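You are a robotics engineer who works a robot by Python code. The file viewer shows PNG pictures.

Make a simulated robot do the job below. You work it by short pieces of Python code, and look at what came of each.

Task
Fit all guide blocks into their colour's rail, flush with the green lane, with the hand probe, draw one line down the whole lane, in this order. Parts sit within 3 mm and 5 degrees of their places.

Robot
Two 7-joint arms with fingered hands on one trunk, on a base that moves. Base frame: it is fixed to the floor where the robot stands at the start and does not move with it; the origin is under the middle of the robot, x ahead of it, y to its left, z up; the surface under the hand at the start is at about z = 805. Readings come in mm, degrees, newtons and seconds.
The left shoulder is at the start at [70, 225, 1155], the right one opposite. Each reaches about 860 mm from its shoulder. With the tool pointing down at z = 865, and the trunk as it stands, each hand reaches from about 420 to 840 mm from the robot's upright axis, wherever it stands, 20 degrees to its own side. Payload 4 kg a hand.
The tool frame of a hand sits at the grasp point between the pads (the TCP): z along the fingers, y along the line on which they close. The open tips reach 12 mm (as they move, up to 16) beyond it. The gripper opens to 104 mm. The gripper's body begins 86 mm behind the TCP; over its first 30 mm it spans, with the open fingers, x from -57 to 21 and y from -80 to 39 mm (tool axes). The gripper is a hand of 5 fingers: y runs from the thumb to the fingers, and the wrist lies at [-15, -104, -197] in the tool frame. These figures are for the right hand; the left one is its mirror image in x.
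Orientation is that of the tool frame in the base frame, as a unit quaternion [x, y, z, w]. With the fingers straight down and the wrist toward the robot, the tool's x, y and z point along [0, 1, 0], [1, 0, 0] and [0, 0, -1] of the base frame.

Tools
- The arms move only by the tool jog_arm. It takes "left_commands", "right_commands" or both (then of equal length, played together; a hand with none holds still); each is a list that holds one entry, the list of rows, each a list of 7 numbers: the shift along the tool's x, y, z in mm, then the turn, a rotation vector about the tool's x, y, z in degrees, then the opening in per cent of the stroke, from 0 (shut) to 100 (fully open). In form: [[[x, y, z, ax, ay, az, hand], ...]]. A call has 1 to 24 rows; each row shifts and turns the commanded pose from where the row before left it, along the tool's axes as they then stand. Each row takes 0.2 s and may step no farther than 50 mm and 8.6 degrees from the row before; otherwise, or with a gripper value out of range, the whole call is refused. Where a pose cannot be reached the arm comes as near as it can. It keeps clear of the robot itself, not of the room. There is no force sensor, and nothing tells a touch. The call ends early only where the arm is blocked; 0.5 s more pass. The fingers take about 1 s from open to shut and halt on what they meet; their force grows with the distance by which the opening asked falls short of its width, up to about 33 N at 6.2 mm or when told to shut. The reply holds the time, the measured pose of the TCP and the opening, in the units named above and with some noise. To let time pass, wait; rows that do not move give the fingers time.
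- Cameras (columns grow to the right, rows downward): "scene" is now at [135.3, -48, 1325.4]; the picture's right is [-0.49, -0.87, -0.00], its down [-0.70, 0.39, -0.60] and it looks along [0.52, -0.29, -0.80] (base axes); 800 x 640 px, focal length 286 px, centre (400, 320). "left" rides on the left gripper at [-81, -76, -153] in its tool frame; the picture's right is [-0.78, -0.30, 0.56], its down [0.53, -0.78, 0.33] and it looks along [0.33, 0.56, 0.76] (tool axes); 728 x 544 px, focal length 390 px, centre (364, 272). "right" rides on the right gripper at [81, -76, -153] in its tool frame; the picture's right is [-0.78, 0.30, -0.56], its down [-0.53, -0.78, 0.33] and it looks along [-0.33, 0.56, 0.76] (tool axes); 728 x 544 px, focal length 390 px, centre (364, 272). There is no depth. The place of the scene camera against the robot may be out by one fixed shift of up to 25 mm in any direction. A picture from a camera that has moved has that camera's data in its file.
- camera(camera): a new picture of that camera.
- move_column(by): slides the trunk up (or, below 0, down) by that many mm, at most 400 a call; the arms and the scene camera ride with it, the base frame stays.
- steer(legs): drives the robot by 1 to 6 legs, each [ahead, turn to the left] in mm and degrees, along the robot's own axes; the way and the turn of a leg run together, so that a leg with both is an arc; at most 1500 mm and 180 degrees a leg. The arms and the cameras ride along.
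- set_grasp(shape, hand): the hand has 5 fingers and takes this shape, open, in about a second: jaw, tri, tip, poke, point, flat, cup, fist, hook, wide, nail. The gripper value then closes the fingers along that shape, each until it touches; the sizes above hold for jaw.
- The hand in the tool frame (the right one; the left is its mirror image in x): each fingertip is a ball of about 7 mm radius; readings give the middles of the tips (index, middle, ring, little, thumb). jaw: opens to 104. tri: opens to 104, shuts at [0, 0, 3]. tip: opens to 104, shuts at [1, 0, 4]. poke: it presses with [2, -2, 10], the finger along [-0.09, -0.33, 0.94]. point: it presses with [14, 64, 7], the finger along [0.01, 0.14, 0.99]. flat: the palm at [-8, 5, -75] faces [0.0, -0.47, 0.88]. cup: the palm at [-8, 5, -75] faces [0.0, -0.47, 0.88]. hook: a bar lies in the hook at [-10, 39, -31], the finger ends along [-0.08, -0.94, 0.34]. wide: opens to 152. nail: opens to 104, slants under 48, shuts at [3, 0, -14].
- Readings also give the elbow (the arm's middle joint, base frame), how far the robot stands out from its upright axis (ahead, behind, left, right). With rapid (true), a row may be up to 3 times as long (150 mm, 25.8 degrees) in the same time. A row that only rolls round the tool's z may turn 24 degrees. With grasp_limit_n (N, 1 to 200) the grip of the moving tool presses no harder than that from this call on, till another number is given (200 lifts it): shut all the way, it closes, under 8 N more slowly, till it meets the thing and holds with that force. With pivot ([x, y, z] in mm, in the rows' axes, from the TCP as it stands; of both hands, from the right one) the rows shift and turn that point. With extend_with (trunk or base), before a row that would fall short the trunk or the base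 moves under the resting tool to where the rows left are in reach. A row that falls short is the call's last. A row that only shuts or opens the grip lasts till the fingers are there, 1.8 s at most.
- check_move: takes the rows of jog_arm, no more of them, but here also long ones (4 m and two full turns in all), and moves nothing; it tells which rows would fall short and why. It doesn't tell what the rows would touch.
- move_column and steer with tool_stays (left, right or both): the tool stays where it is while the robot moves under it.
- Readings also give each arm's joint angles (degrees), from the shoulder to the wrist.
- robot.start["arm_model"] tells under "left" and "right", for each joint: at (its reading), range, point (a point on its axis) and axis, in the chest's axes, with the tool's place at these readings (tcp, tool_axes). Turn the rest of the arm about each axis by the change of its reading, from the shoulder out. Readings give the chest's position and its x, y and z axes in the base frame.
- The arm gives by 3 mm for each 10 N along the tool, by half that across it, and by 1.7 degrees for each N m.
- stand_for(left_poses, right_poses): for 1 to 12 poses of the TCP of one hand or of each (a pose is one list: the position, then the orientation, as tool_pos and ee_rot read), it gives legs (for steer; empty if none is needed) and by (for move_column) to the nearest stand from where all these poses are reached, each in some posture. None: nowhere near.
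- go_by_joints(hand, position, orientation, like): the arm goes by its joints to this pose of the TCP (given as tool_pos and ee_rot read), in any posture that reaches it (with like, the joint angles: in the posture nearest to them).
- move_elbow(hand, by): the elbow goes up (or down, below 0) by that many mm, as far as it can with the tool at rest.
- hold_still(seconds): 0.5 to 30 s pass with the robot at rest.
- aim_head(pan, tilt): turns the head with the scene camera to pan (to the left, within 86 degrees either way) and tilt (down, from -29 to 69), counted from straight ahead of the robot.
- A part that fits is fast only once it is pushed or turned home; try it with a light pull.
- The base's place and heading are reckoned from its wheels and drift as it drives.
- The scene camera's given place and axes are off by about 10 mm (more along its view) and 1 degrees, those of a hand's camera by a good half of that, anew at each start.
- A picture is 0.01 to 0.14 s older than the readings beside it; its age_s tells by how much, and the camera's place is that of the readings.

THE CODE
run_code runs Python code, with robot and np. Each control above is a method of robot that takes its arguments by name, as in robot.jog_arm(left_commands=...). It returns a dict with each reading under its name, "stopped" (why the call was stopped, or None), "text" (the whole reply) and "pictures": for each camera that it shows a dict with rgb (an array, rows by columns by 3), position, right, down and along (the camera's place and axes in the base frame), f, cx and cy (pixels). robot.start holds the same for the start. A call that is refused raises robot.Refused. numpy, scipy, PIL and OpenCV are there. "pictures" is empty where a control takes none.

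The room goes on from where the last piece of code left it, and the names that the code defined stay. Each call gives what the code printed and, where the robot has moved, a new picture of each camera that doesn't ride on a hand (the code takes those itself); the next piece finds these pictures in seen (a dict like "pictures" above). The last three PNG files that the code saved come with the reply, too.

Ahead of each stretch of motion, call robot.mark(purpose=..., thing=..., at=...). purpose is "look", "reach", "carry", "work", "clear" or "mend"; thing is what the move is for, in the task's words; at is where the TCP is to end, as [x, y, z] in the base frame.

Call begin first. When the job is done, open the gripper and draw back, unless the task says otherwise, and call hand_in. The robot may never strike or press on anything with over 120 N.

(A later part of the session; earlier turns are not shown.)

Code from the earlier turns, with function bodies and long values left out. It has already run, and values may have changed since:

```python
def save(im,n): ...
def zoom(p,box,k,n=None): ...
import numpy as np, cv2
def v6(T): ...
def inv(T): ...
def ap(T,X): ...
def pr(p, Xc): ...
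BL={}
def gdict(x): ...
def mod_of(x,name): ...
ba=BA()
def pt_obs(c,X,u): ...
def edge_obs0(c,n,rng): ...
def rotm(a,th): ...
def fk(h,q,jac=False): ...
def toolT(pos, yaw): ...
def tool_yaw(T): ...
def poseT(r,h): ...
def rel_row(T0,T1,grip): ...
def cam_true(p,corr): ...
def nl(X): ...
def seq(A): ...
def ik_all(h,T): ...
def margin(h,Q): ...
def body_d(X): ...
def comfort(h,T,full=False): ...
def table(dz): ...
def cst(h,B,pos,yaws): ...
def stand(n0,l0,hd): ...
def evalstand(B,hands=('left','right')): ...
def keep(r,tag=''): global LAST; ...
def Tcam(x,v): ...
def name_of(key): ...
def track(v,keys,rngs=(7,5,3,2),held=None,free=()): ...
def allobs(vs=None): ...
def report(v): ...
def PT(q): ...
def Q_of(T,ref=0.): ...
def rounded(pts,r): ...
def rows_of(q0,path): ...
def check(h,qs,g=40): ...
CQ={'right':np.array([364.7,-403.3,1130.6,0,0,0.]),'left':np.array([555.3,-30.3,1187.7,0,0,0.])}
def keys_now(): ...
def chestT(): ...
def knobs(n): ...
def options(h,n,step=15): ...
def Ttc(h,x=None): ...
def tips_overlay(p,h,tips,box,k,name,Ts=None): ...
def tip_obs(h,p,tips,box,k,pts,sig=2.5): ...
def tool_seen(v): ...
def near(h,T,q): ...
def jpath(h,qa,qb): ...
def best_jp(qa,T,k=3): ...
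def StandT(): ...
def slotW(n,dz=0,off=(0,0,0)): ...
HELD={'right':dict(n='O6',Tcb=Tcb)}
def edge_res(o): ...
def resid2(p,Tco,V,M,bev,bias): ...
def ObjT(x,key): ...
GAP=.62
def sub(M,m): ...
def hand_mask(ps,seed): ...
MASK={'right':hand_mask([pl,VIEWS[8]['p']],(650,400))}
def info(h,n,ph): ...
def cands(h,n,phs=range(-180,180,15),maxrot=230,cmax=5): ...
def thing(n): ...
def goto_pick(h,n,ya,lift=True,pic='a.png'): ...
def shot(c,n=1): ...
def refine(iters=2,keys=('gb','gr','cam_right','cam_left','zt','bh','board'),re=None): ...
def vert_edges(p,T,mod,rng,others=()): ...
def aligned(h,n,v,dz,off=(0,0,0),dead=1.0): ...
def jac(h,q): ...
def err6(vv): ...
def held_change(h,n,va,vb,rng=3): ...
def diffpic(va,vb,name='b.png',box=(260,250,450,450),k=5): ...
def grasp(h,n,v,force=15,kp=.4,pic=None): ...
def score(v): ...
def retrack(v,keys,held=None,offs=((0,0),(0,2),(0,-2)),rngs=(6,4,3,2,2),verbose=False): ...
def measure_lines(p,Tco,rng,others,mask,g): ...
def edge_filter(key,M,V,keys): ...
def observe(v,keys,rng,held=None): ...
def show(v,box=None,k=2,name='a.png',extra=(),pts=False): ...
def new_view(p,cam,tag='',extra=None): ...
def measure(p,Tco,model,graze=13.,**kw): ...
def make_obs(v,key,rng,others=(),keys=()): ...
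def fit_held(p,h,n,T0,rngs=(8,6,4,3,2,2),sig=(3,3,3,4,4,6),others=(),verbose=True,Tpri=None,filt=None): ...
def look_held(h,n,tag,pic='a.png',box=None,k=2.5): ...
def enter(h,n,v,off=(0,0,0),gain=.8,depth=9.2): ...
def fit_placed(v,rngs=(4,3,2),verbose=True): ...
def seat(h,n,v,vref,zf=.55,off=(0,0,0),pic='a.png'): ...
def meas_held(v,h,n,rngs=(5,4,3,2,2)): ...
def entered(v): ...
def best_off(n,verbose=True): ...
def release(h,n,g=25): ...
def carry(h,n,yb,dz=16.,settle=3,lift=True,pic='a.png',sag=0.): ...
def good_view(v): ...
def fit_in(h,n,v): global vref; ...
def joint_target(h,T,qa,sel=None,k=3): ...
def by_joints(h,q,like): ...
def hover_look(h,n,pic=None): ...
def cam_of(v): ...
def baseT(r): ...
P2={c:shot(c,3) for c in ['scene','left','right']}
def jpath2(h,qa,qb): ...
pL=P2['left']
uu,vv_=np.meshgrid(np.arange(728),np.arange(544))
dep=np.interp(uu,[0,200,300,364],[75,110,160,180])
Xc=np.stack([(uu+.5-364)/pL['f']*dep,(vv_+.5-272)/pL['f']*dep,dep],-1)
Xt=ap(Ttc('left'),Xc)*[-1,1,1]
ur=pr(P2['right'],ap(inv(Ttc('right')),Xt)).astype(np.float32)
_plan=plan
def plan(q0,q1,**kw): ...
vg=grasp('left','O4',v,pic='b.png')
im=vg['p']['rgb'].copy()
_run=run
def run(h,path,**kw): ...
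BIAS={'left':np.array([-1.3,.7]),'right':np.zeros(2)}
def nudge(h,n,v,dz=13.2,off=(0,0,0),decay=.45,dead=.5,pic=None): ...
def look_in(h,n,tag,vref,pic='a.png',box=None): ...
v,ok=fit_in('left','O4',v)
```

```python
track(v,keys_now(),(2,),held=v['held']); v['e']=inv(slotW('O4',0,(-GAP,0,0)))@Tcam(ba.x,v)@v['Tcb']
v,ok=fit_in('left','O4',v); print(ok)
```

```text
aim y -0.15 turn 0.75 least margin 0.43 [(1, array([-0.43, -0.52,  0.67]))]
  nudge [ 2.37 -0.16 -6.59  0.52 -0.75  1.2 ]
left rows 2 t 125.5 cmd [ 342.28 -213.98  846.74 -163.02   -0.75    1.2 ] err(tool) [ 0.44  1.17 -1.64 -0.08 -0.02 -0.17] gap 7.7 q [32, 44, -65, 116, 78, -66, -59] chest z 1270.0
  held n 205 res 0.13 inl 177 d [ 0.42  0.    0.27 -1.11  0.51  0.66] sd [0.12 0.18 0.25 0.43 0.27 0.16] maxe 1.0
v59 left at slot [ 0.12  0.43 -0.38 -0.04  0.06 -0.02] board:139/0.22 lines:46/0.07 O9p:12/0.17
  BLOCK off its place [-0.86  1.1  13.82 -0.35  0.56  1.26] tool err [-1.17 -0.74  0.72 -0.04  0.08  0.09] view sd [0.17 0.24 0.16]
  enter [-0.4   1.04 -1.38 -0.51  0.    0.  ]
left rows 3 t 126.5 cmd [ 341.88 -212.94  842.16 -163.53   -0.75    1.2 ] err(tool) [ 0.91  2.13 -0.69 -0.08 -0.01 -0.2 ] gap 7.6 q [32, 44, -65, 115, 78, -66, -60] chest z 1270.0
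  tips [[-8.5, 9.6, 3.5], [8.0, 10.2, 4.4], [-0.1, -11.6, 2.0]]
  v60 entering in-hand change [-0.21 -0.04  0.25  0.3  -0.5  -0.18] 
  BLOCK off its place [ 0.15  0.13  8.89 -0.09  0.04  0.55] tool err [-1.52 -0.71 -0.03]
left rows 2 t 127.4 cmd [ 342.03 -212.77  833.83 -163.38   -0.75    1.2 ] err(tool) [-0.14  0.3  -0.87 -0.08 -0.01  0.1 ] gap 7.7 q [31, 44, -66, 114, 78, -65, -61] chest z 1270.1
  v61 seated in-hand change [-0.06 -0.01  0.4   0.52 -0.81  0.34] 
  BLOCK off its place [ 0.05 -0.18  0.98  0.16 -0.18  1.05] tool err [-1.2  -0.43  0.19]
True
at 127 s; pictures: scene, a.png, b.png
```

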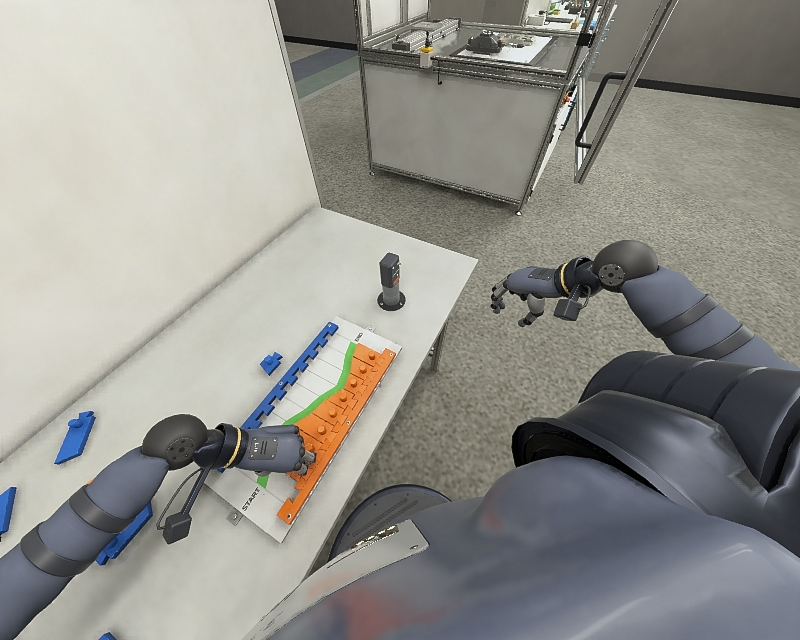

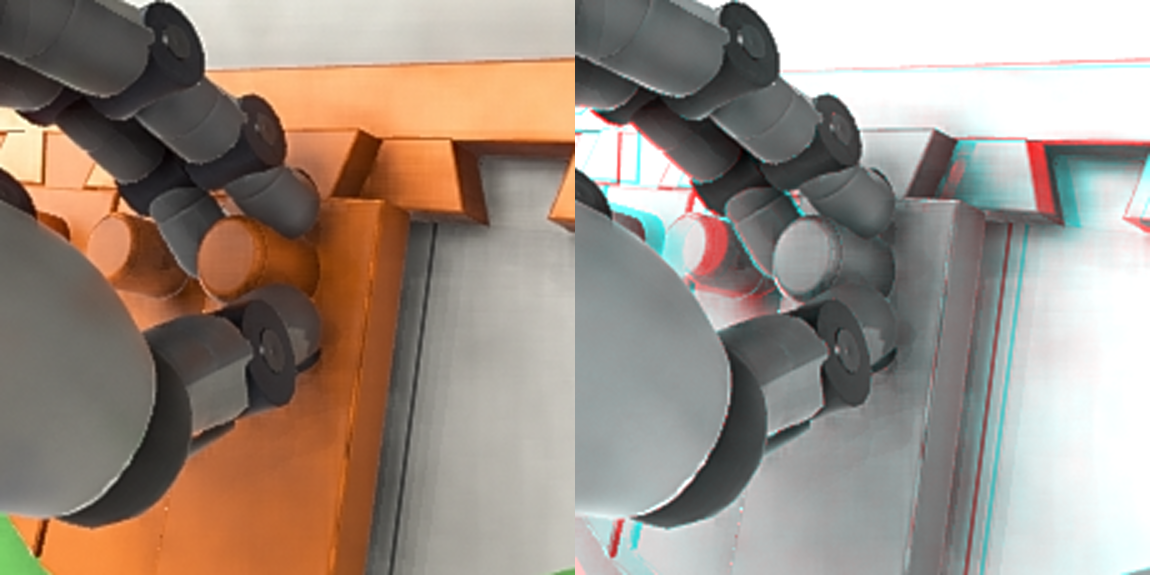

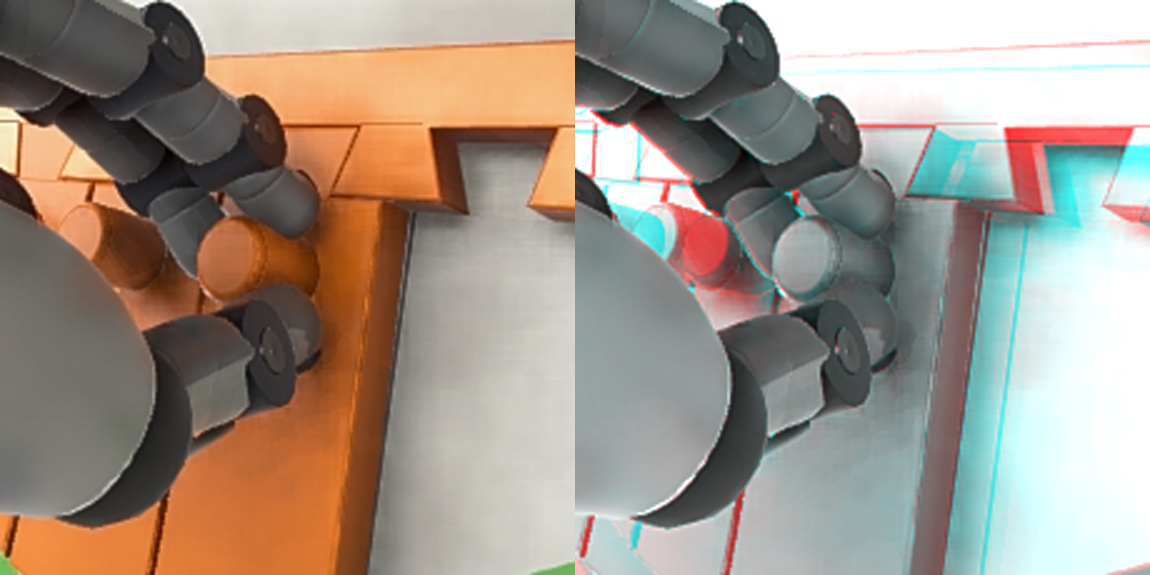

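```python
print(cands('left','O3',[0,15,30],maxrot=180))
BIAS['left']=np.array([-1.3,.2])
release('left','O4')
v=goto_pick('left','O3',-10,pic=None)
vg=grasp('left','O3',v)
v=carry('left','O3',-172,dz=18,pic='c.png')
v,ok=fit_in('left','O3',v); print(ok)
```

```text
[(0, -34, -196, 292, 0.0, 0.26), (15, -19, -181, 307, 0.0, 0.25), (30, -4, -166, 322, 0.0, 0.24)]
left rows 1 t 128.9 cmd [ 342.03 -212.77  833.83 -163.38   -0.75    1.2 ] err(tool) [-0.02  0.24 -0.97 -0.08 -0.01 -0.06] gap 26.8 q [31, 44, -66, 114, 78, -65, -61] chest z 1270.0
left rows 19 t 133.3 cmd [716.55 -87.89 865.47 -10.     0.     0.  ] err(tool) [ 0.74 -0.38 -1.43  0.09  0.07 -0.18] gap 37.2 q [3, 65, -24, 109, 23, -68, 77] chest z 1271.3
v62 left hover O3 [-0.22 -0.19 -0.01 -0.08 -0.05 -0.01] O3:104/0.27 B2:44/0.24 B3:162/0.25 B4:77/0.23
  tool seen - cmd [-1.25  0.81  0.03  0.13 -0.03 -0.1 ]
left rows 4 t 135.8 cmd [716.91 -87.75 825.46 -10.     0.     0.  ] err(tool) [ 0.31 -1.38  0.06  0.    0.   -0.02] gap 7.6 q [3, 61, -28, 104, 18, -64, 78] chest z 1271.8
  tips [[-8.8, 9.5, 4.4], [8.3, 10.9, 2.8], [0.8, -13.6, 3.7]]
v63 left grasp O3 [ 0.49  0.2  -0.27  0.02  0.04 -0.07] B3:178/0.24 B4:45/0.24
  held n 258 res 0.10 inl 244 d [-1.69  0.1  -0.15  0.2   0.23 -2.25] sd [0.1  0.14 0.22 0.3  0.22 0.12] maxe 1.9
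  knob foot in tool [ 1.28  0.71 23.54] sz 0.39 tool err [-2.72 -0.09 -0.6 ]
left rows 24 t 140.8 cmd [ 351.1  -175.08  852.28 -170.1     0.      0.  ] err(tool) [-0.1  -1.03  0.18  0.13  0.34 -0.24] gap 7.4 q [27, 48, -59, 119, 80, -73, -67] chest z 1271.8
  elbow [540.9, 128.2, 1064.4]
  held n 166 res 0.14 inl 142 d [-0.12  1.15  0.47  0.27  3.45  3.31] sd [0.12 0.19 0.24 0.56 0.43 0.21] maxe 1.8
v64 left over slot [-0.81 -0.55 -0.6  -0.08 -0.07 -0.04] board:134/0.22 lines:24/0.07 O9p:12/0.08
  BLOCK off its place [-1.19  1.64 17.39  0.63  4.01  3.58] tool err [-0.11  0.66 -0.07 -0.23 -0.16  0.26] view sd [0.21 0.29 0.21]
  placed O9p [ 0.2  -0.51  0.68]
  aim y -0.10 turn 0.50 least margin 0.48 [(1, array([-0.59, -0.13,  0.74]))]
  nudge [ 1.22  0.91 -4.96 -3.08 -3.18 -1.72]
left rows 2 t 141.7 cmd [ 352.32 -174.17  847.32 -173.18   -3.18   -1.72] err(tool) [ 0.17 -2.15 -0.5   0.18  0.25 -0.23] gap 7.4 q [28, 46, -59, 114, 85, -75, -72] chest z 1271.8
  held n 167 res 0.10 inl 144 d [-0.14  1.23  0.27  0.37  3.23  3.19] sd [0.14 0.18 0.24 0.53 0.43 0.21] maxe 0.8
v65 left at slot [ 0.16  0.15  0.78 -0.08 -0.05 -0.01] board:138/0.26 lines:13/0.09 O9p:12/0.19
  BLOCK off its place [-0.81  0.02 12.85  0.4   0.22  0.49] tool err [ 0.17  0.15 -0.4  -0.15 -0.23  0.37] view sd [0.23 0.27 0.2 ]
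  enter [-0.59  0.28 -0.43  0.01  0.    0.  ]
left rows 3 t 142.7 cmd [ 351.73 -173.89  843.7  -173.17   -3.18   -1.72] err(tool) [ 0.06 -1.21  0.53  0.18  0.25 -0.39] gap 7.4 q [27, 46, -59, 114, 85, -75, -73] chest z 1271.8
  tips [[-8.0, 8.3, 3.4], [10.4, 9.9, 2.5], [-0.1, -11.4, 2.3]]
  v66 entering in-hand change [-0.03  0.01 -0.1   0.36 -0.12  0.03] 
  BLOCK off its place [-0.42  0.16  9.17  0.72  0.11  0.56] tool err [ 0.39 -0.02 -0.39]
left rows 2 t 143.3 cmd [ 351.53 -173.68  835.08 -173.21   -3.18   -1.72] err(tool) [-0.12 -0.5   0.25  0.2   0.08  0.14] gap 7.4 q [27, 46, -60, 113, 84, -74, -74] chest z 1271.8
  v67 seated in-hand change [-0.12 -0.33  0.93 -1.67 -1.2  -0.38] 
  BLOCK off its place [ 0.76 -1.36  1.68 -1.3  -1.04 -0.4 ] tool err [-0.15  0.2  -0.6 ]
True
at 143 s; pictures: scene, c.png, a.png, b.png
```

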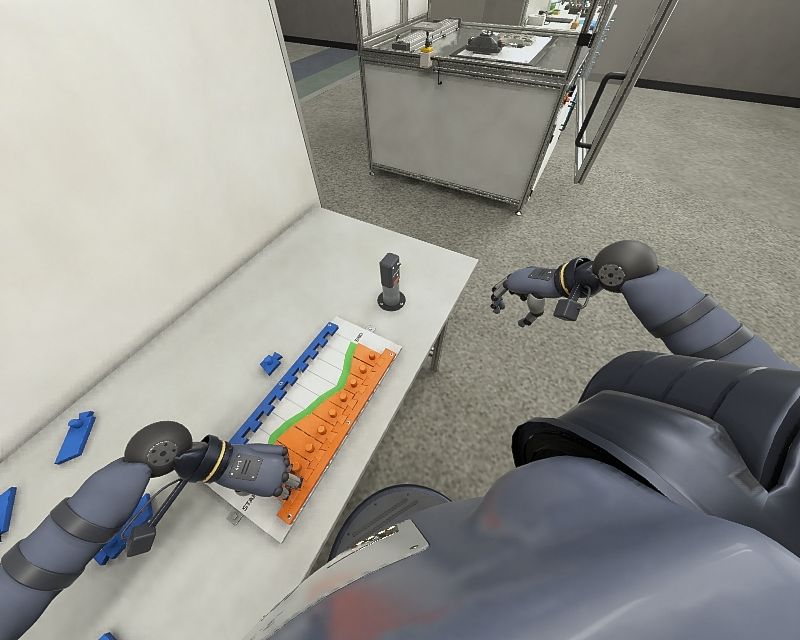

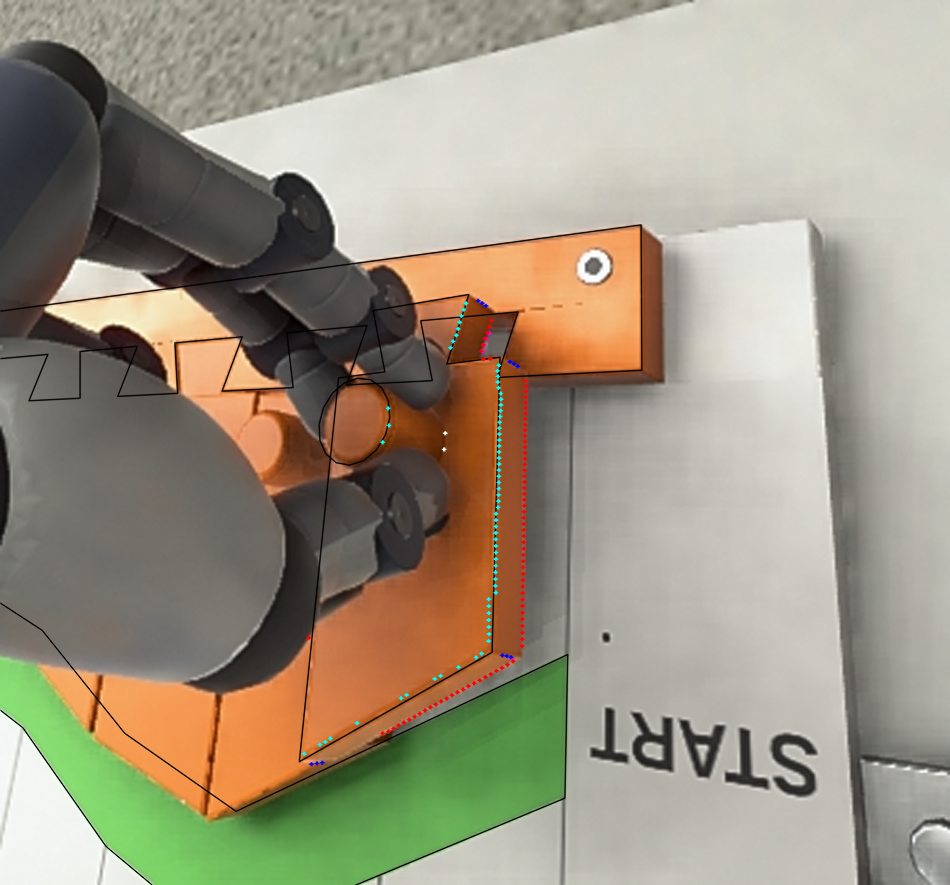

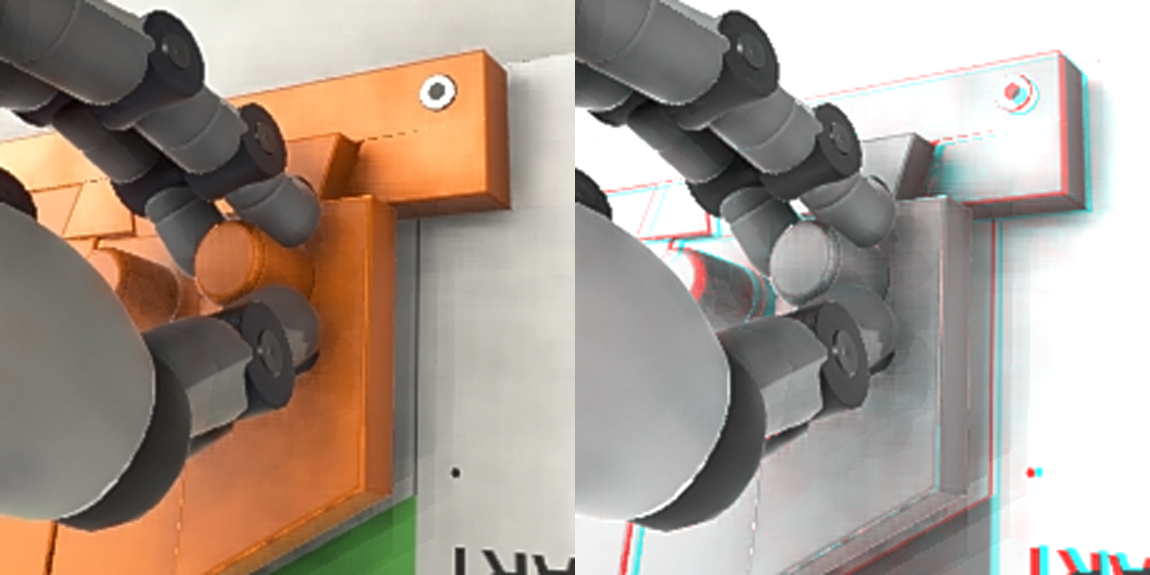

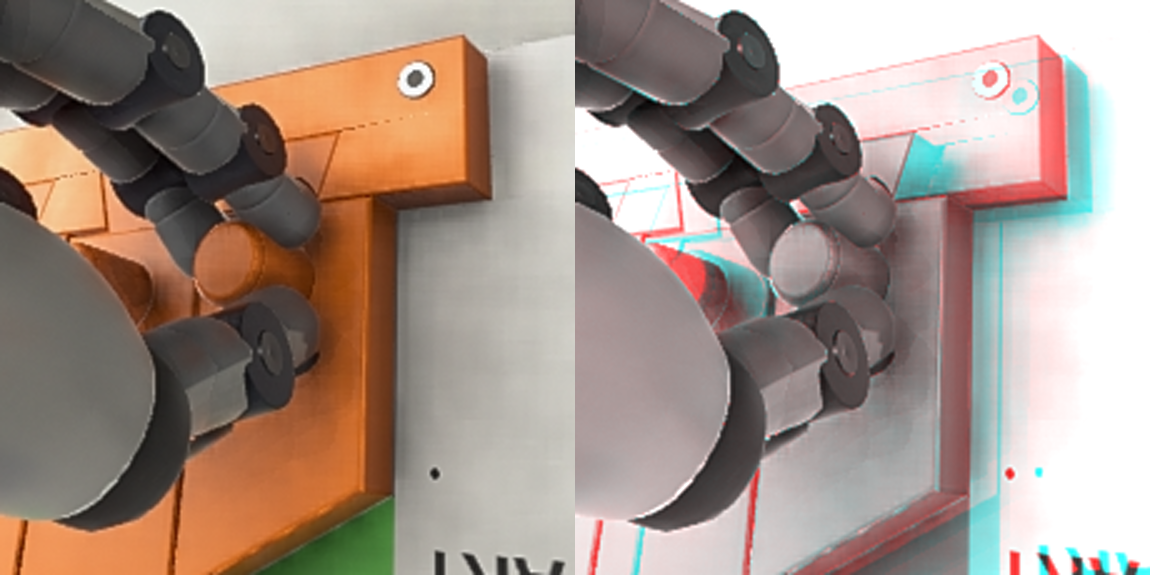

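```python
import inspect
for n in ['B4','B7']:
    print(n, knobs(n)[0][:3,3], knobs(n)[1][:3,3], BL[n]); 
    for c in cands('left',n): print('   ',c)
```

```text
B4 [718.53 101.52 801.47] [ 462.73 -209.17  810.65] {'col': 'b', 'i': 0, 'T': array([[ -0.96,   0.29,   0.  , 700.07],
       [ -0.29,  -0.96,   0.  ,  75.15],
       [  0.  ,   0.  ,   1.  , 805.  ],
       [  0.  ,   0.  ,   0.  ,   1.  ]])}
    (-180, 18, -196, 405, 0.0, 0.27)
    (-165, 33, -181, 420, 0.0, 0.31)
    (-150, 48, -166, 435, 0.0, 0.33)
    (-135, 63, -151, 450, 0.0, 0.38)
    (-120, 78, -136, 465, 0.0, 0.39)
    (-105, 93, -121, 480, 0.0, 0.4)
    (-90, 108, -106, 495, 0.0, 0.29)
    (-75, 123, -91, 510, 0.0, 0.25)
    (-45, -207, -61, 180, 0.1, 0.3)
    (-30, -192, -46, 165, 0.1, 0.3)
    (-15, -177, -31, 150, 0.1, 0.27)
    (0, -162, -16, 157, 0.3, 0.26)
    (15, -147, -1, 172, 0.6, 0.25)
    (30, -132, 14, 187, 0.6, 0.24)
    (45, -117, 29, 202, 0.5, 0.28)
    (60, -102, -316, 285, 0.4, 0.31)
    (75, -87, -301, 300, 0.3, 0.26)
    (90, -72, -286, 315, 0.2, 0.31)
    (105, -57, -271, 330, 0.1, 0.33)
    (120, -42, -256, 345, 0.0, 0.49)
    (135, -27, -241, 360, 0.0, 0.47)
    (150, -12, -226, 375, 0.0, 0.32)
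    (165, 3, -211, 390, 0.0, 0.24)
B7 [513.   204.05 801.47] [ 451.53 -247.57  810.65] {'col': 'b', 'i': 1, 'T': array([[ -1.  ,  -0.06,   0.  , 501.72],
       [  0.06,  -1.  ,   0.  , 182.01],
       [  0.  ,   0.  ,   1.  , 805.  ],
       [  0.  ,   0.  ,   0.  ,   1.  ]])}
    (-180, -3, -196, 363, 0.2, 0.28)
    (-165, 12, -181, 378, 1.4, 0.33)
    (-150, 27, -166, 393, 1.4, 0.36)
    (-120, -303, -136, 297, 0.8, 0.37)
    (-105, -288, -121, 282, 0.5, 0.41)
    (-90, -273, -106, 267, 0.1, 0.28)
    (-75, -258, -91, 252, 0.0, 0.28)
    (-60, -243, -76, 237, 0.0, 0.36)
    (-45, -228, -61, 222, 0.0, 0.4)
    (-30, -213, -46, 207, 0.0, 0.39)
    (-15, -198, -31, 192, 0.0, 0.32)
    (0, -183, -16, 177, 0.2, 0.29)
    (15, -168, -1, 172, 0.4, 0.28)
    (30, -153, 14, 187, 0.4, 0.32)
    (75, -108, -301, 258, 0.3, 0.31)
    (90, -93, -286, 273, 0.2, 0.25)
    (105, -78, -271, 288, 0.1, 0.32)
    (120, -63, -256, 303, 0.0, 0.44)
    (135, -48, -241, 318, 0.0, 0.43)
    (150, -33, -226, 333, 0.0, 0.39)
    (165, -18, -211, 348, 0.0, 0.27)
at 143 s; pictures: scene
```

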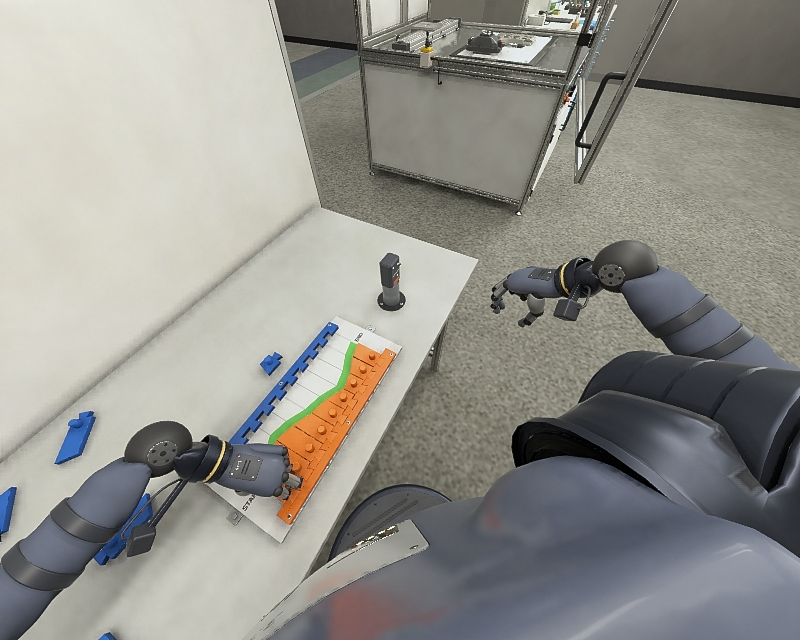

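```python
release('left','O3')
v=goto_pick('left','B4',-162,pic='a.png')
```

```text
left rows 1 t 144.8 cmd [ 351.53 -173.68  835.08 -173.21   -3.18   -1.72] err(tool) [-0.23 -0.41  0.16  0.27  0.16  0.14] gap 28.2 q [27, 46, -60, 113, 84, -74, -74] chest z 1271.8
left rows 12 t 147.8 cmd [ 718.53  101.52  865.47 -162.      0.      0.  ] err(tool) [ 0.74  0.06  0.47 -0.23 -0.12 -0.14] gap 39.3 q [25, 76, -47, 59, 114, -94, -140] chest z 1268.2
v68 left hover B4 [-0.83 -0.07 -0.67  0.03 -0.06 -0.04] board:130/0.29 O1p:15/0.40 O2p:13/0.52 O3p:50/0.33 O4p:29/0.41 O5p:13/0.35 O6p:19/0.41 O7p:17/0.47 O8p:14/0.42 O9p:16/0.38 B4:167/0.17 B5:117/0.27 B7:82/0.20 B8:106/0.22
  tool seen - cmd [-0.86  0.15 -1.32  0.24 -0.26 -0.06]
at 148 s; pictures: scene, a.png
```

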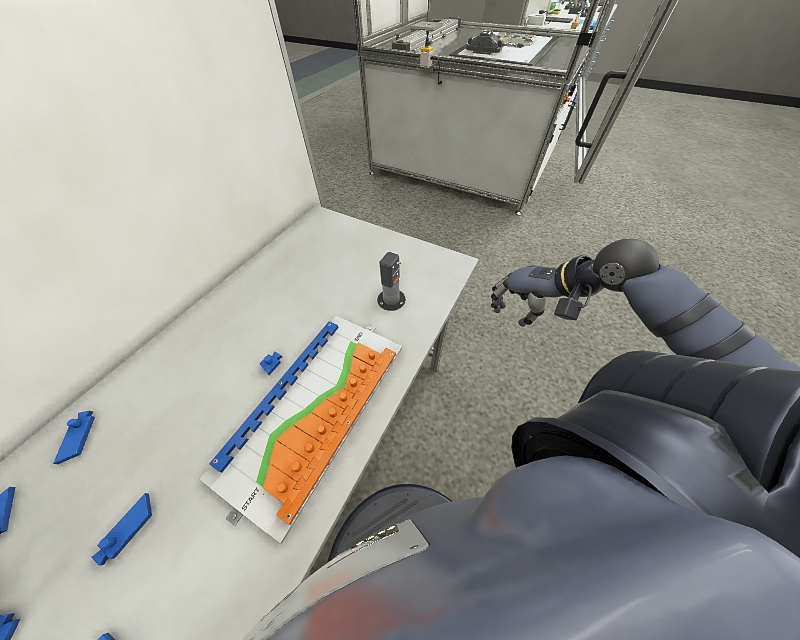

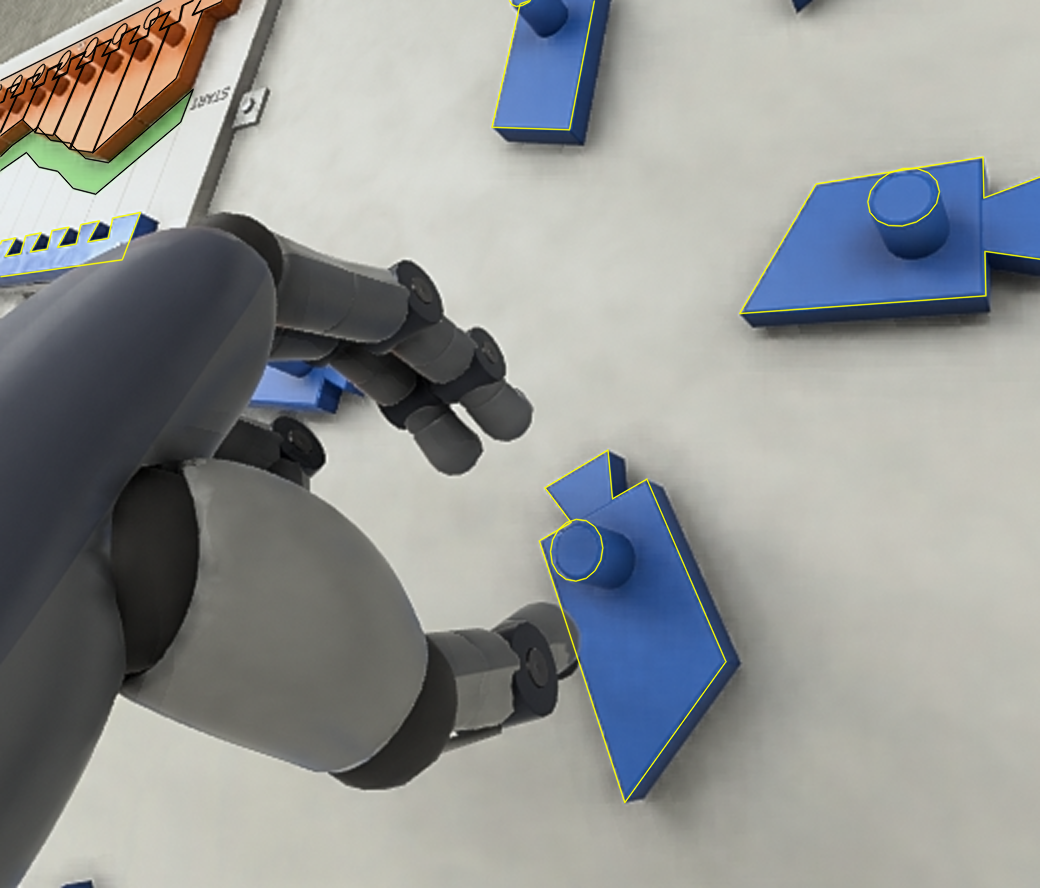

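```python
vg=grasp('left','B4',v,pic='a.png')
```

```text
left rows 4 t 150.0 cmd [ 719.22  101.09  826.   -162.      0.      0.  ] err(tool) [-0.53 -0.36  1.8  -0.07 -0.09 -0.14] gap 7.9 q [25, 71, -47, 53, 112, -92, -143] chest z 1268.1
  tips [[-9.1, 9.5, 4.2], [9.2, 12.0, 3.9], [-0.3, -12.1, 3.5]]
v69 left grasp B4 [ 0.32 -1.02 -0.03  0.05  0.05 -0.03] board:112/0.34 O1p:13/0.66 O3p:55/0.39 O4p:29/0.41 O6p:15/0.40 O7p:13/0.42 O8p:14/0.42 O9p:16/0.53 B5:127/0.26 B7:62/0.27 B8:110/0.24 B9:29/0.34
  held n 271 res 0.08 inl 261 d [ 1.13  0.6  -0.04 -0.04  0.03 -1.15] sd [0.1  0.11 0.17 0.27 0.25 0.13] maxe 0.5
  knob foot in tool [ 1.86  1.71 23.51] sz 0.22 tool err [-0.47  1.77 -1.06]
at 150 s; pictures: scene, a.png
```

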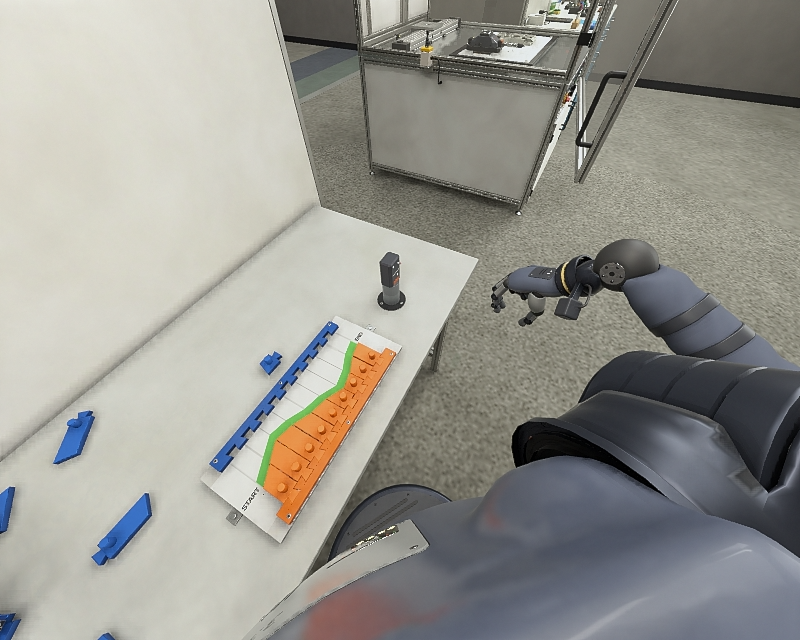

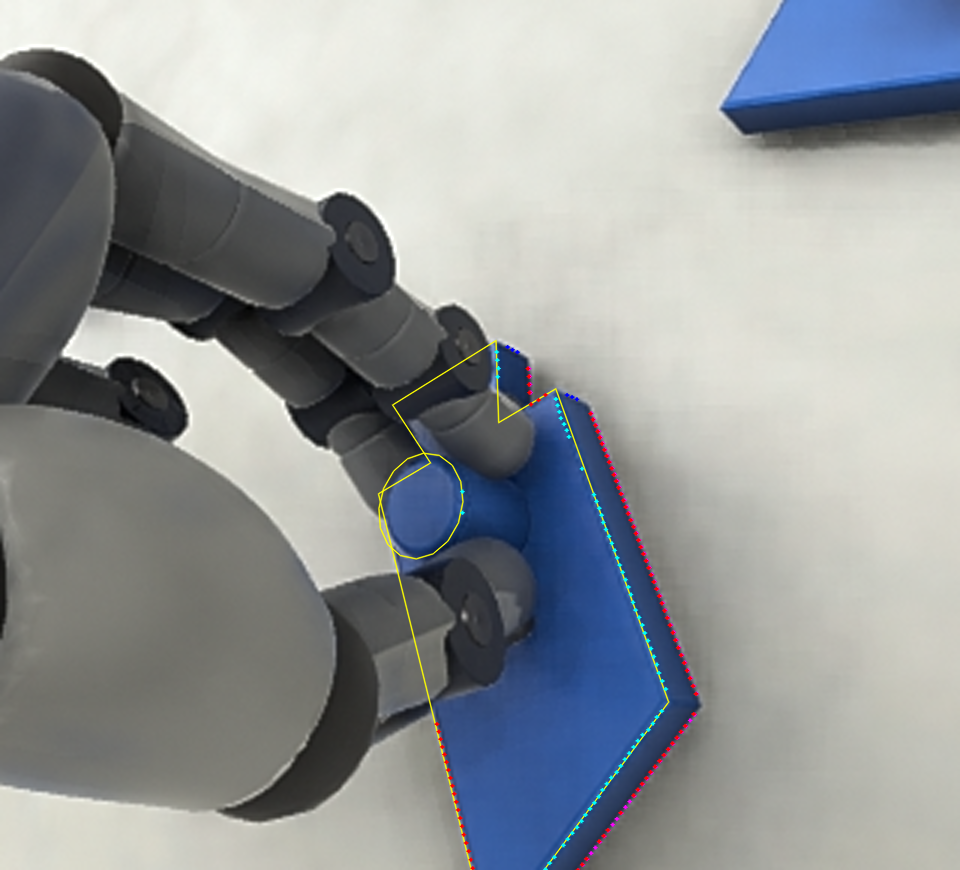

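```python
v=carry('left','B4',-16,dz=17,pic='c.png')
```

```text
left rows 23 t 155.4 cmd [ 460.01 -210.36  851.18  -14.81    0.      0.  ] err(tool) [ 0.07 -0.34  2.28 -0.34 -0.12 -0.01] gap 7.3 q [13, 34, -54, 126, -7, -104, 88] chest z 1269.2
  elbow [465.5, 118.8, 998.0]
  held n 192 res 0.09 inl 191 d [ 0.75  1.02 -0.18 -1.21 -0.32  3.8 ] sd [0.13 0.14 0.23 0.41 0.42 0.19] maxe 1.6
v70 left over slot [ 1.05 -0.96 -0.05  0.01 -0.05 -0.11] board:536/0.17 lines:28/0.18 B1:20/0.20 B2:46/0.18 B3:88/0.29 B9:116/0.39
  BLOCK off its place [ 0.96  0.4  14.73 -1.39 -0.57  3.8 ] tool err [-0.35 -1.11 -2.17 -0.25 -0.29  0.01] view sd [0.07 0.09 0.07]
at 155 s; pictures: scene, c.png
```

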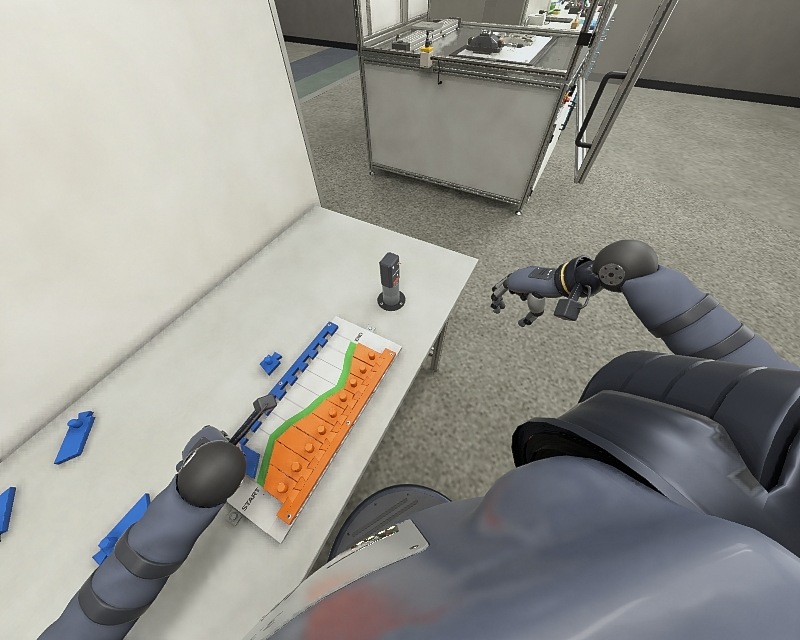

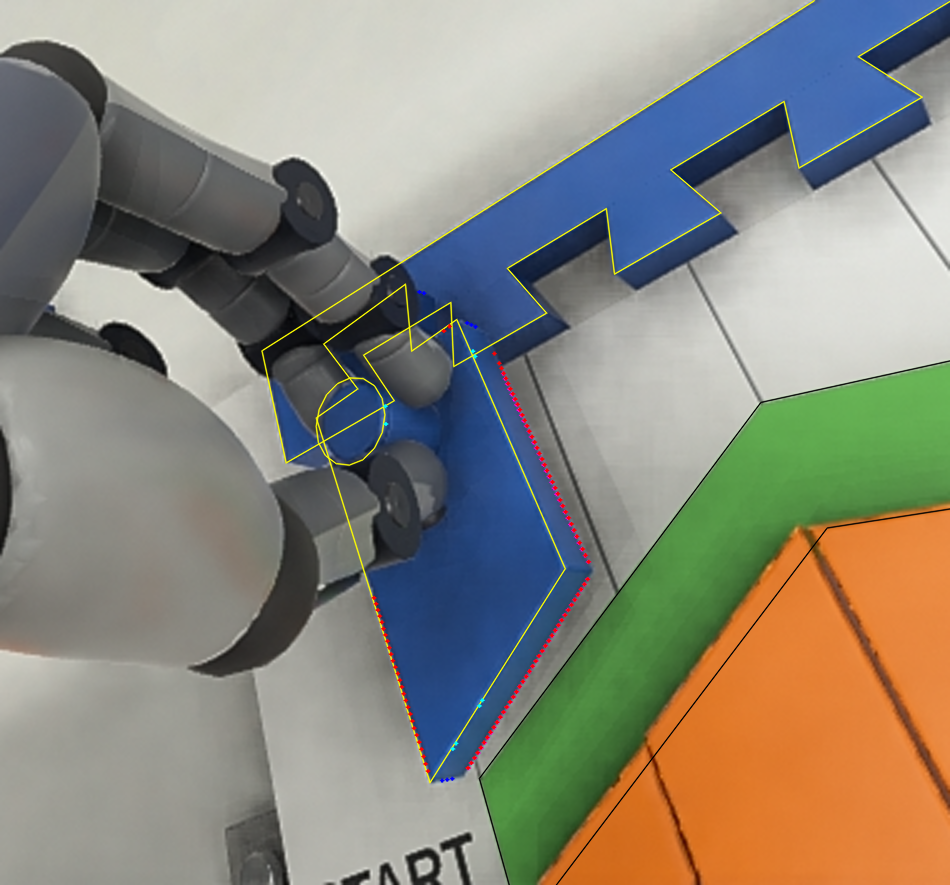

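```python
v,ok=fit_in('left','B4',v); print(ok)
```

```text
aim y -0.00 turn 0.00 least margin 0.58 []
  nudge [-0.53  0.1  -1.46 -3.81  0.17  0.98]
left rows 2 t 155.9 cmd [ 459.48 -210.26  849.73  -18.61    0.17    0.98] err(tool) [-0.35  2.25  0.31 -0.04 -0.18 -0.38] gap 7.3 q [14, 36, -55, 126, -6, -102, 87] chest z 1270.8
  held n 204 res 0.09 inl 202 d [ 0.82  1.   -0.23 -1.09 -0.1   3.88] sd [0.12 0.14 0.23 0.38 0.4  0.18] maxe 1.6
v71 left at slot [-0.26 -1.28 -0.88  0.05 -0.03 -0.05] board:555/0.18 lines:32/0.22 O9p:26/0.08 B2:22/0.11 B3:89/0.33 B9:100/0.36
  BLOCK off its place [ 0.94  0.15 13.91 -0.31  0.12  0.37] tool err [ 0.28 -0.8  -1.33 -0.21  0.01  0.3 ] view sd [0.07 0.1  0.07]
  enter [-0.74  0.2  -1.5  -0.37  0.    0.  ]
left rows 3 t 156.7 cmd [ 458.74 -210.06  845.03  -18.99    0.17    0.98] err(tool) [-0.04  0.29 -0.57 -0.04 -0.18 -0.18] gap 7.4 q [14, 36, -56, 125, -6, -102, 86] chest z 1270.8
  tips [[-9.6, 8.3, 3.7], [10.7, 10.6, 3.0], [0.0, -9.6, 2.6]]
  v72 entering in-hand change [-0.05  0.04  0.18 -0.42 -1.71  1.42] 
  BLOCK off its place [ 0.27 -0.57 11.52 -0.77 -1.66  1.31] tool err [-0.43 -1.45  0.32]
STOP: not entered
False
at 157 s; pictures: scene, a.png
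```

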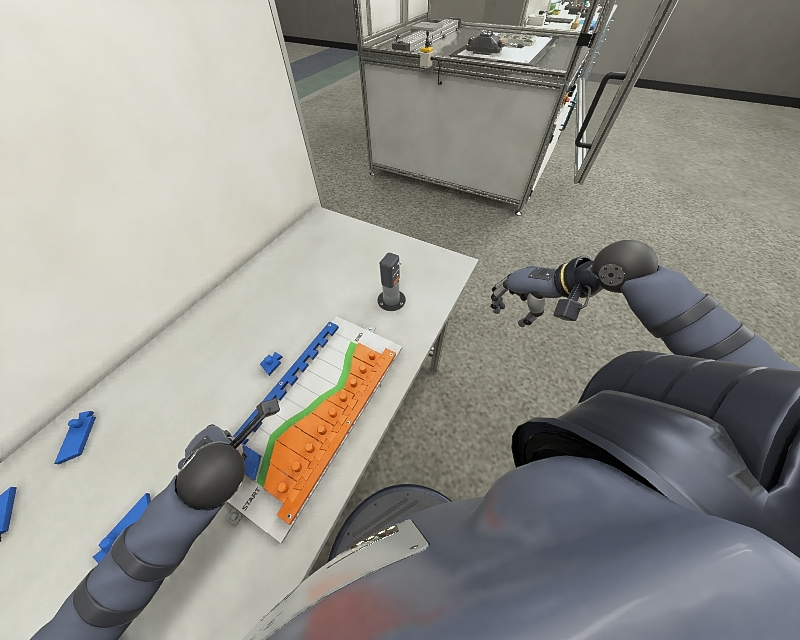

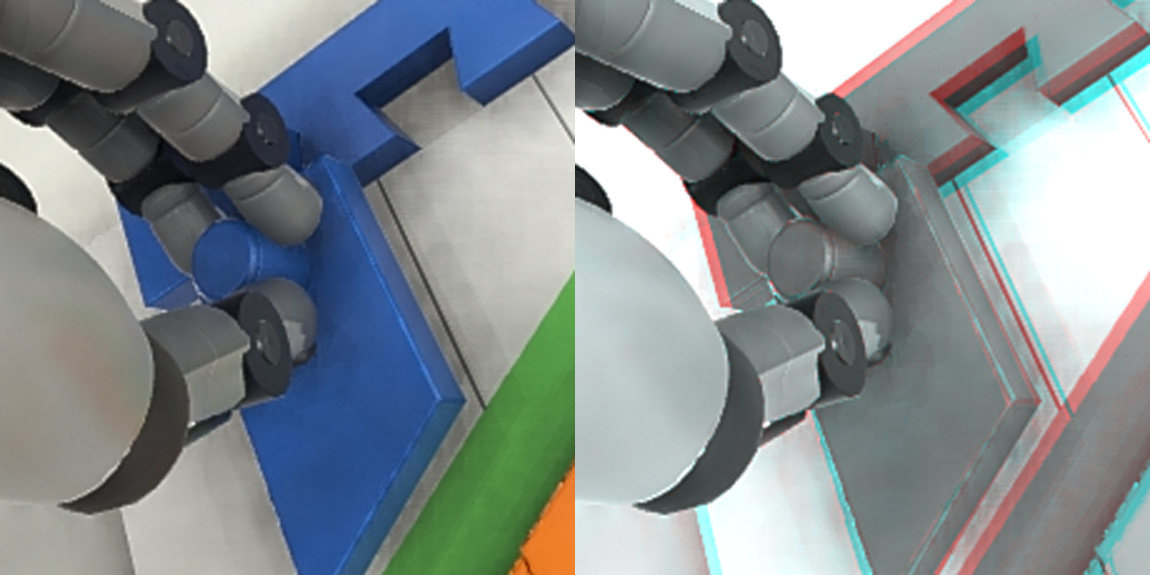

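```python
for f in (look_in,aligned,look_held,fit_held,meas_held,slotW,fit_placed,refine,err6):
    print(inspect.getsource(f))
print(GAP, gdict(ba.x))
```

```text
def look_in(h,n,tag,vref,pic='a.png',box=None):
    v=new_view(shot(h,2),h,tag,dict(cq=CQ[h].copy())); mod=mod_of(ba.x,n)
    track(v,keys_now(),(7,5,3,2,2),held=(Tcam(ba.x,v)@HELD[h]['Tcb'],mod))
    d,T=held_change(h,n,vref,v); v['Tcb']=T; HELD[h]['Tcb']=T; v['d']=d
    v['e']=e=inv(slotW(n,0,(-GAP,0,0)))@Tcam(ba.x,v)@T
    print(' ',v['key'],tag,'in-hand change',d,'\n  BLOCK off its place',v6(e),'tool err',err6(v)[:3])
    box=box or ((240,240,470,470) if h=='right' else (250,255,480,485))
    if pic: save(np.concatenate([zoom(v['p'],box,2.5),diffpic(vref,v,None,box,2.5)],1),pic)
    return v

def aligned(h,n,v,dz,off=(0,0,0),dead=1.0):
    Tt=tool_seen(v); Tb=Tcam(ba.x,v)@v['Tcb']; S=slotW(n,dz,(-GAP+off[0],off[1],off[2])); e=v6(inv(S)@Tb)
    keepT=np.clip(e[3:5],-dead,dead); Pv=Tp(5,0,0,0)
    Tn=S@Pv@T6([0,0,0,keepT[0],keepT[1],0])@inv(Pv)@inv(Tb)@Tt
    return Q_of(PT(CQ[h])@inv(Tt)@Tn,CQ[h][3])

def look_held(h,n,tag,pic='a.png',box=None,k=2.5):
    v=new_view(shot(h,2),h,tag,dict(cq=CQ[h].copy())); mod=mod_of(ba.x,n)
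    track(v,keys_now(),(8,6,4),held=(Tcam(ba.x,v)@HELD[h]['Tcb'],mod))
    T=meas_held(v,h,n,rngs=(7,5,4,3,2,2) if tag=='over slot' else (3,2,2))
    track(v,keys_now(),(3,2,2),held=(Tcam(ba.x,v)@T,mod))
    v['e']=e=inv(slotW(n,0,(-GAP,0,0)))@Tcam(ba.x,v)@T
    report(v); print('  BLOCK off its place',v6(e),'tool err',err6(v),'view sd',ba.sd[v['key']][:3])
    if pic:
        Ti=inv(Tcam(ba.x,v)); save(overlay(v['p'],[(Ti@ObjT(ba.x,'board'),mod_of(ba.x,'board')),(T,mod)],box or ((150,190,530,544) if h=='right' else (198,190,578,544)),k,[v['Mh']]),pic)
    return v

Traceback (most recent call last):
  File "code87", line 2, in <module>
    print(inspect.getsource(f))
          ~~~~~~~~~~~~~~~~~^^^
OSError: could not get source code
at 157 s; pictures: none, as the robot has not moved
```

```python
print(GAP, gdict(ba.x))
v2=look_held('left','B4','resting',pic='a.png',box=(290,260,450,400),k=6)
save(zoom(v2['p'],(290,260,450,400),6),'b.png')
```

```text
0.62 {'w': np.float64(38.76258294042253), 'wn': np.float64(14.904797544455608), 'we': np.float64(23.68918000932566), 'dl': np.float64(14.054154656972312), 't': np.float64(10.768210216083954), 'k': np.float64(15.338515784146514), 'kr': np.float64(7.811891995685003), 'kh': np.float64(18.779248608226414), 'dL': np.float64(-1.713159954631264), 'D': np.float64(74.04059142006277), 'lw': 12.0, 'rt': np.float64(11.752892318814663), 'rw': np.float64(29.760829109951267), 'rl': np.float64(199.92261588372352), 'sn': np.float64(16.232434255221477), 'se': np.float64(24.87414861546296), 'sd': np.float64(13.817366788886023), 'pitch': 40.0, 'lwv': np.float64(12.082556610613361)}
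  held n 210 res 0.09 inl 209 d [ 0.76  1.08 -0.12 -1.48 -1.83  5.3 ] sd [0.14 0.14 0.26 0.41 0.44 0.2 ] maxe 1.3
v73 left resting [-0.36 -0.81 -0.98 -0.1   0.02  0.01] board:569/0.18 lines:33/0.20 O9p:26/0.08 B2:24/0.13 B3:89/0.24 B9:96/0.36
  BLOCK off its place [ 0.26 -0.54 11.47 -0.79 -1.68  1.3 ] tool err [-0.43 -1.45  0.32 -0.26 -0.05  0.19] view sd [0.07 0.11 0.07]
at 157 s; pictures: a.png, b.png
```

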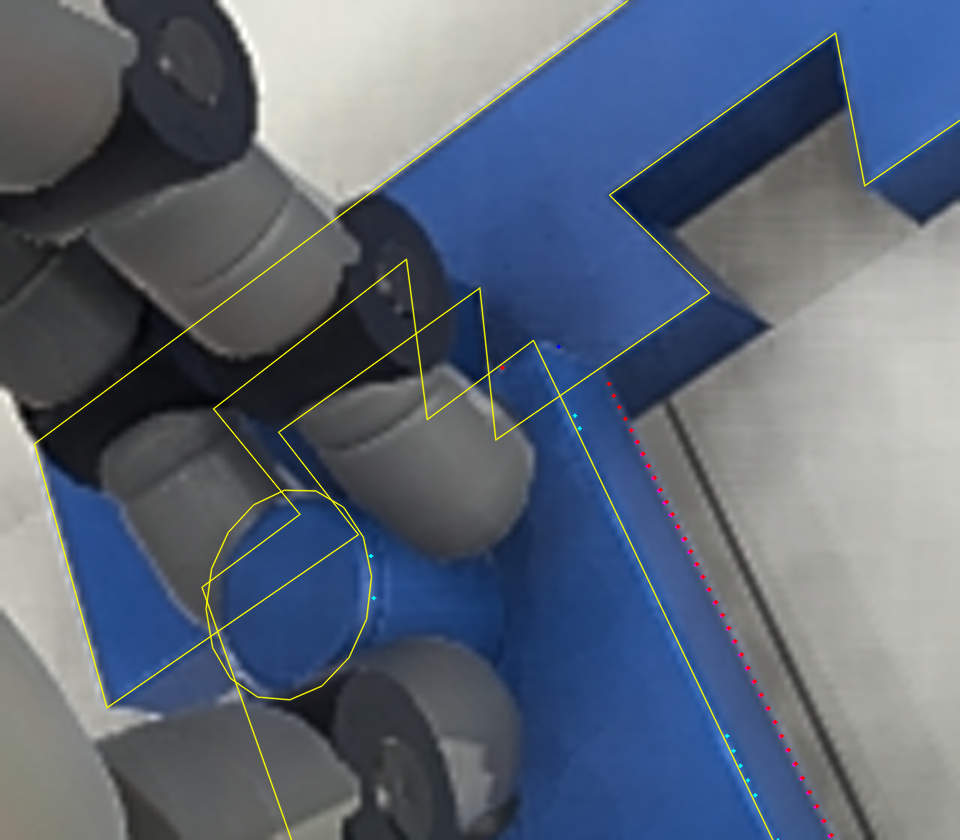

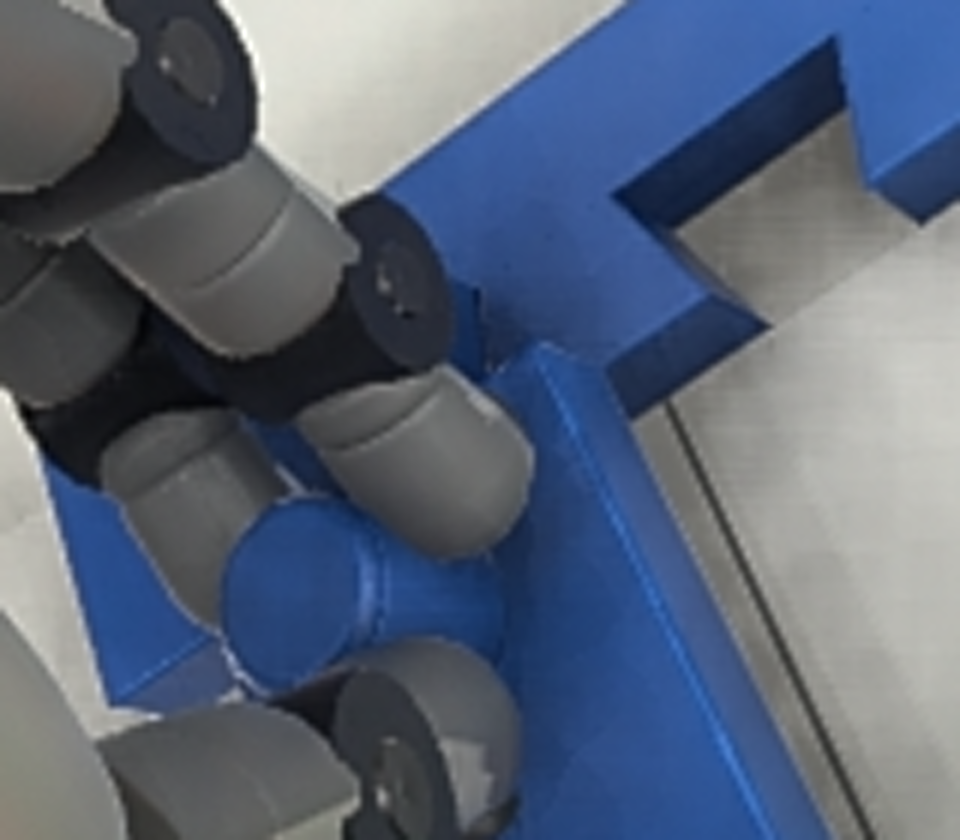

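```python
v=v2
q0=CQ['left']; q1=aligned('left','B4',v,12.9,(0,0,0),dead=1.0); q1[2]=q0[2]+2.8; print(q1-q0)
run('left',[(q0+(q1-q0)*[.3,.3,.8,.3,.3,.3],0),(q1,0)])
v=look_held('left','B4','at slot',pic=None)
```

```text
[ 0.22  0.92  2.8  -1.3   0.68 -0.03]
left rows 2 t 157.6 cmd [ 458.96 -209.14  847.83  -20.29    0.85    0.95] err(tool) [ 0.56 -0.39 -1.06  0.17  0.19  0.07] gap 7.4 q [14, 36, -55, 126, -4, -101, 85] chest z 1270.7
  held n 195 res 0.08 inl 194 d [ 0.79  1.09 -0.1  -1.43 -0.56  3.99] sd [0.13 0.14 0.24 0.41 0.42 0.19] maxe 1.3
v74 left at slot [-0.26 -1.5   0.07  0.05  0.01 -0.09] board:581/0.18 lines:36/0.22 O9p:26/0.10 B2:20/0.16 B3:88/0.26 B9:84/0.40
  BLOCK off its place [-1.1  -0.04 12.98 -0.39  0.4  -1.46] tool err [-0.99 -1.06 -0.4   0.06 -0.03  0.02] view sd [0.07 0.11 0.07]
at 158 s; pictures: scene
```

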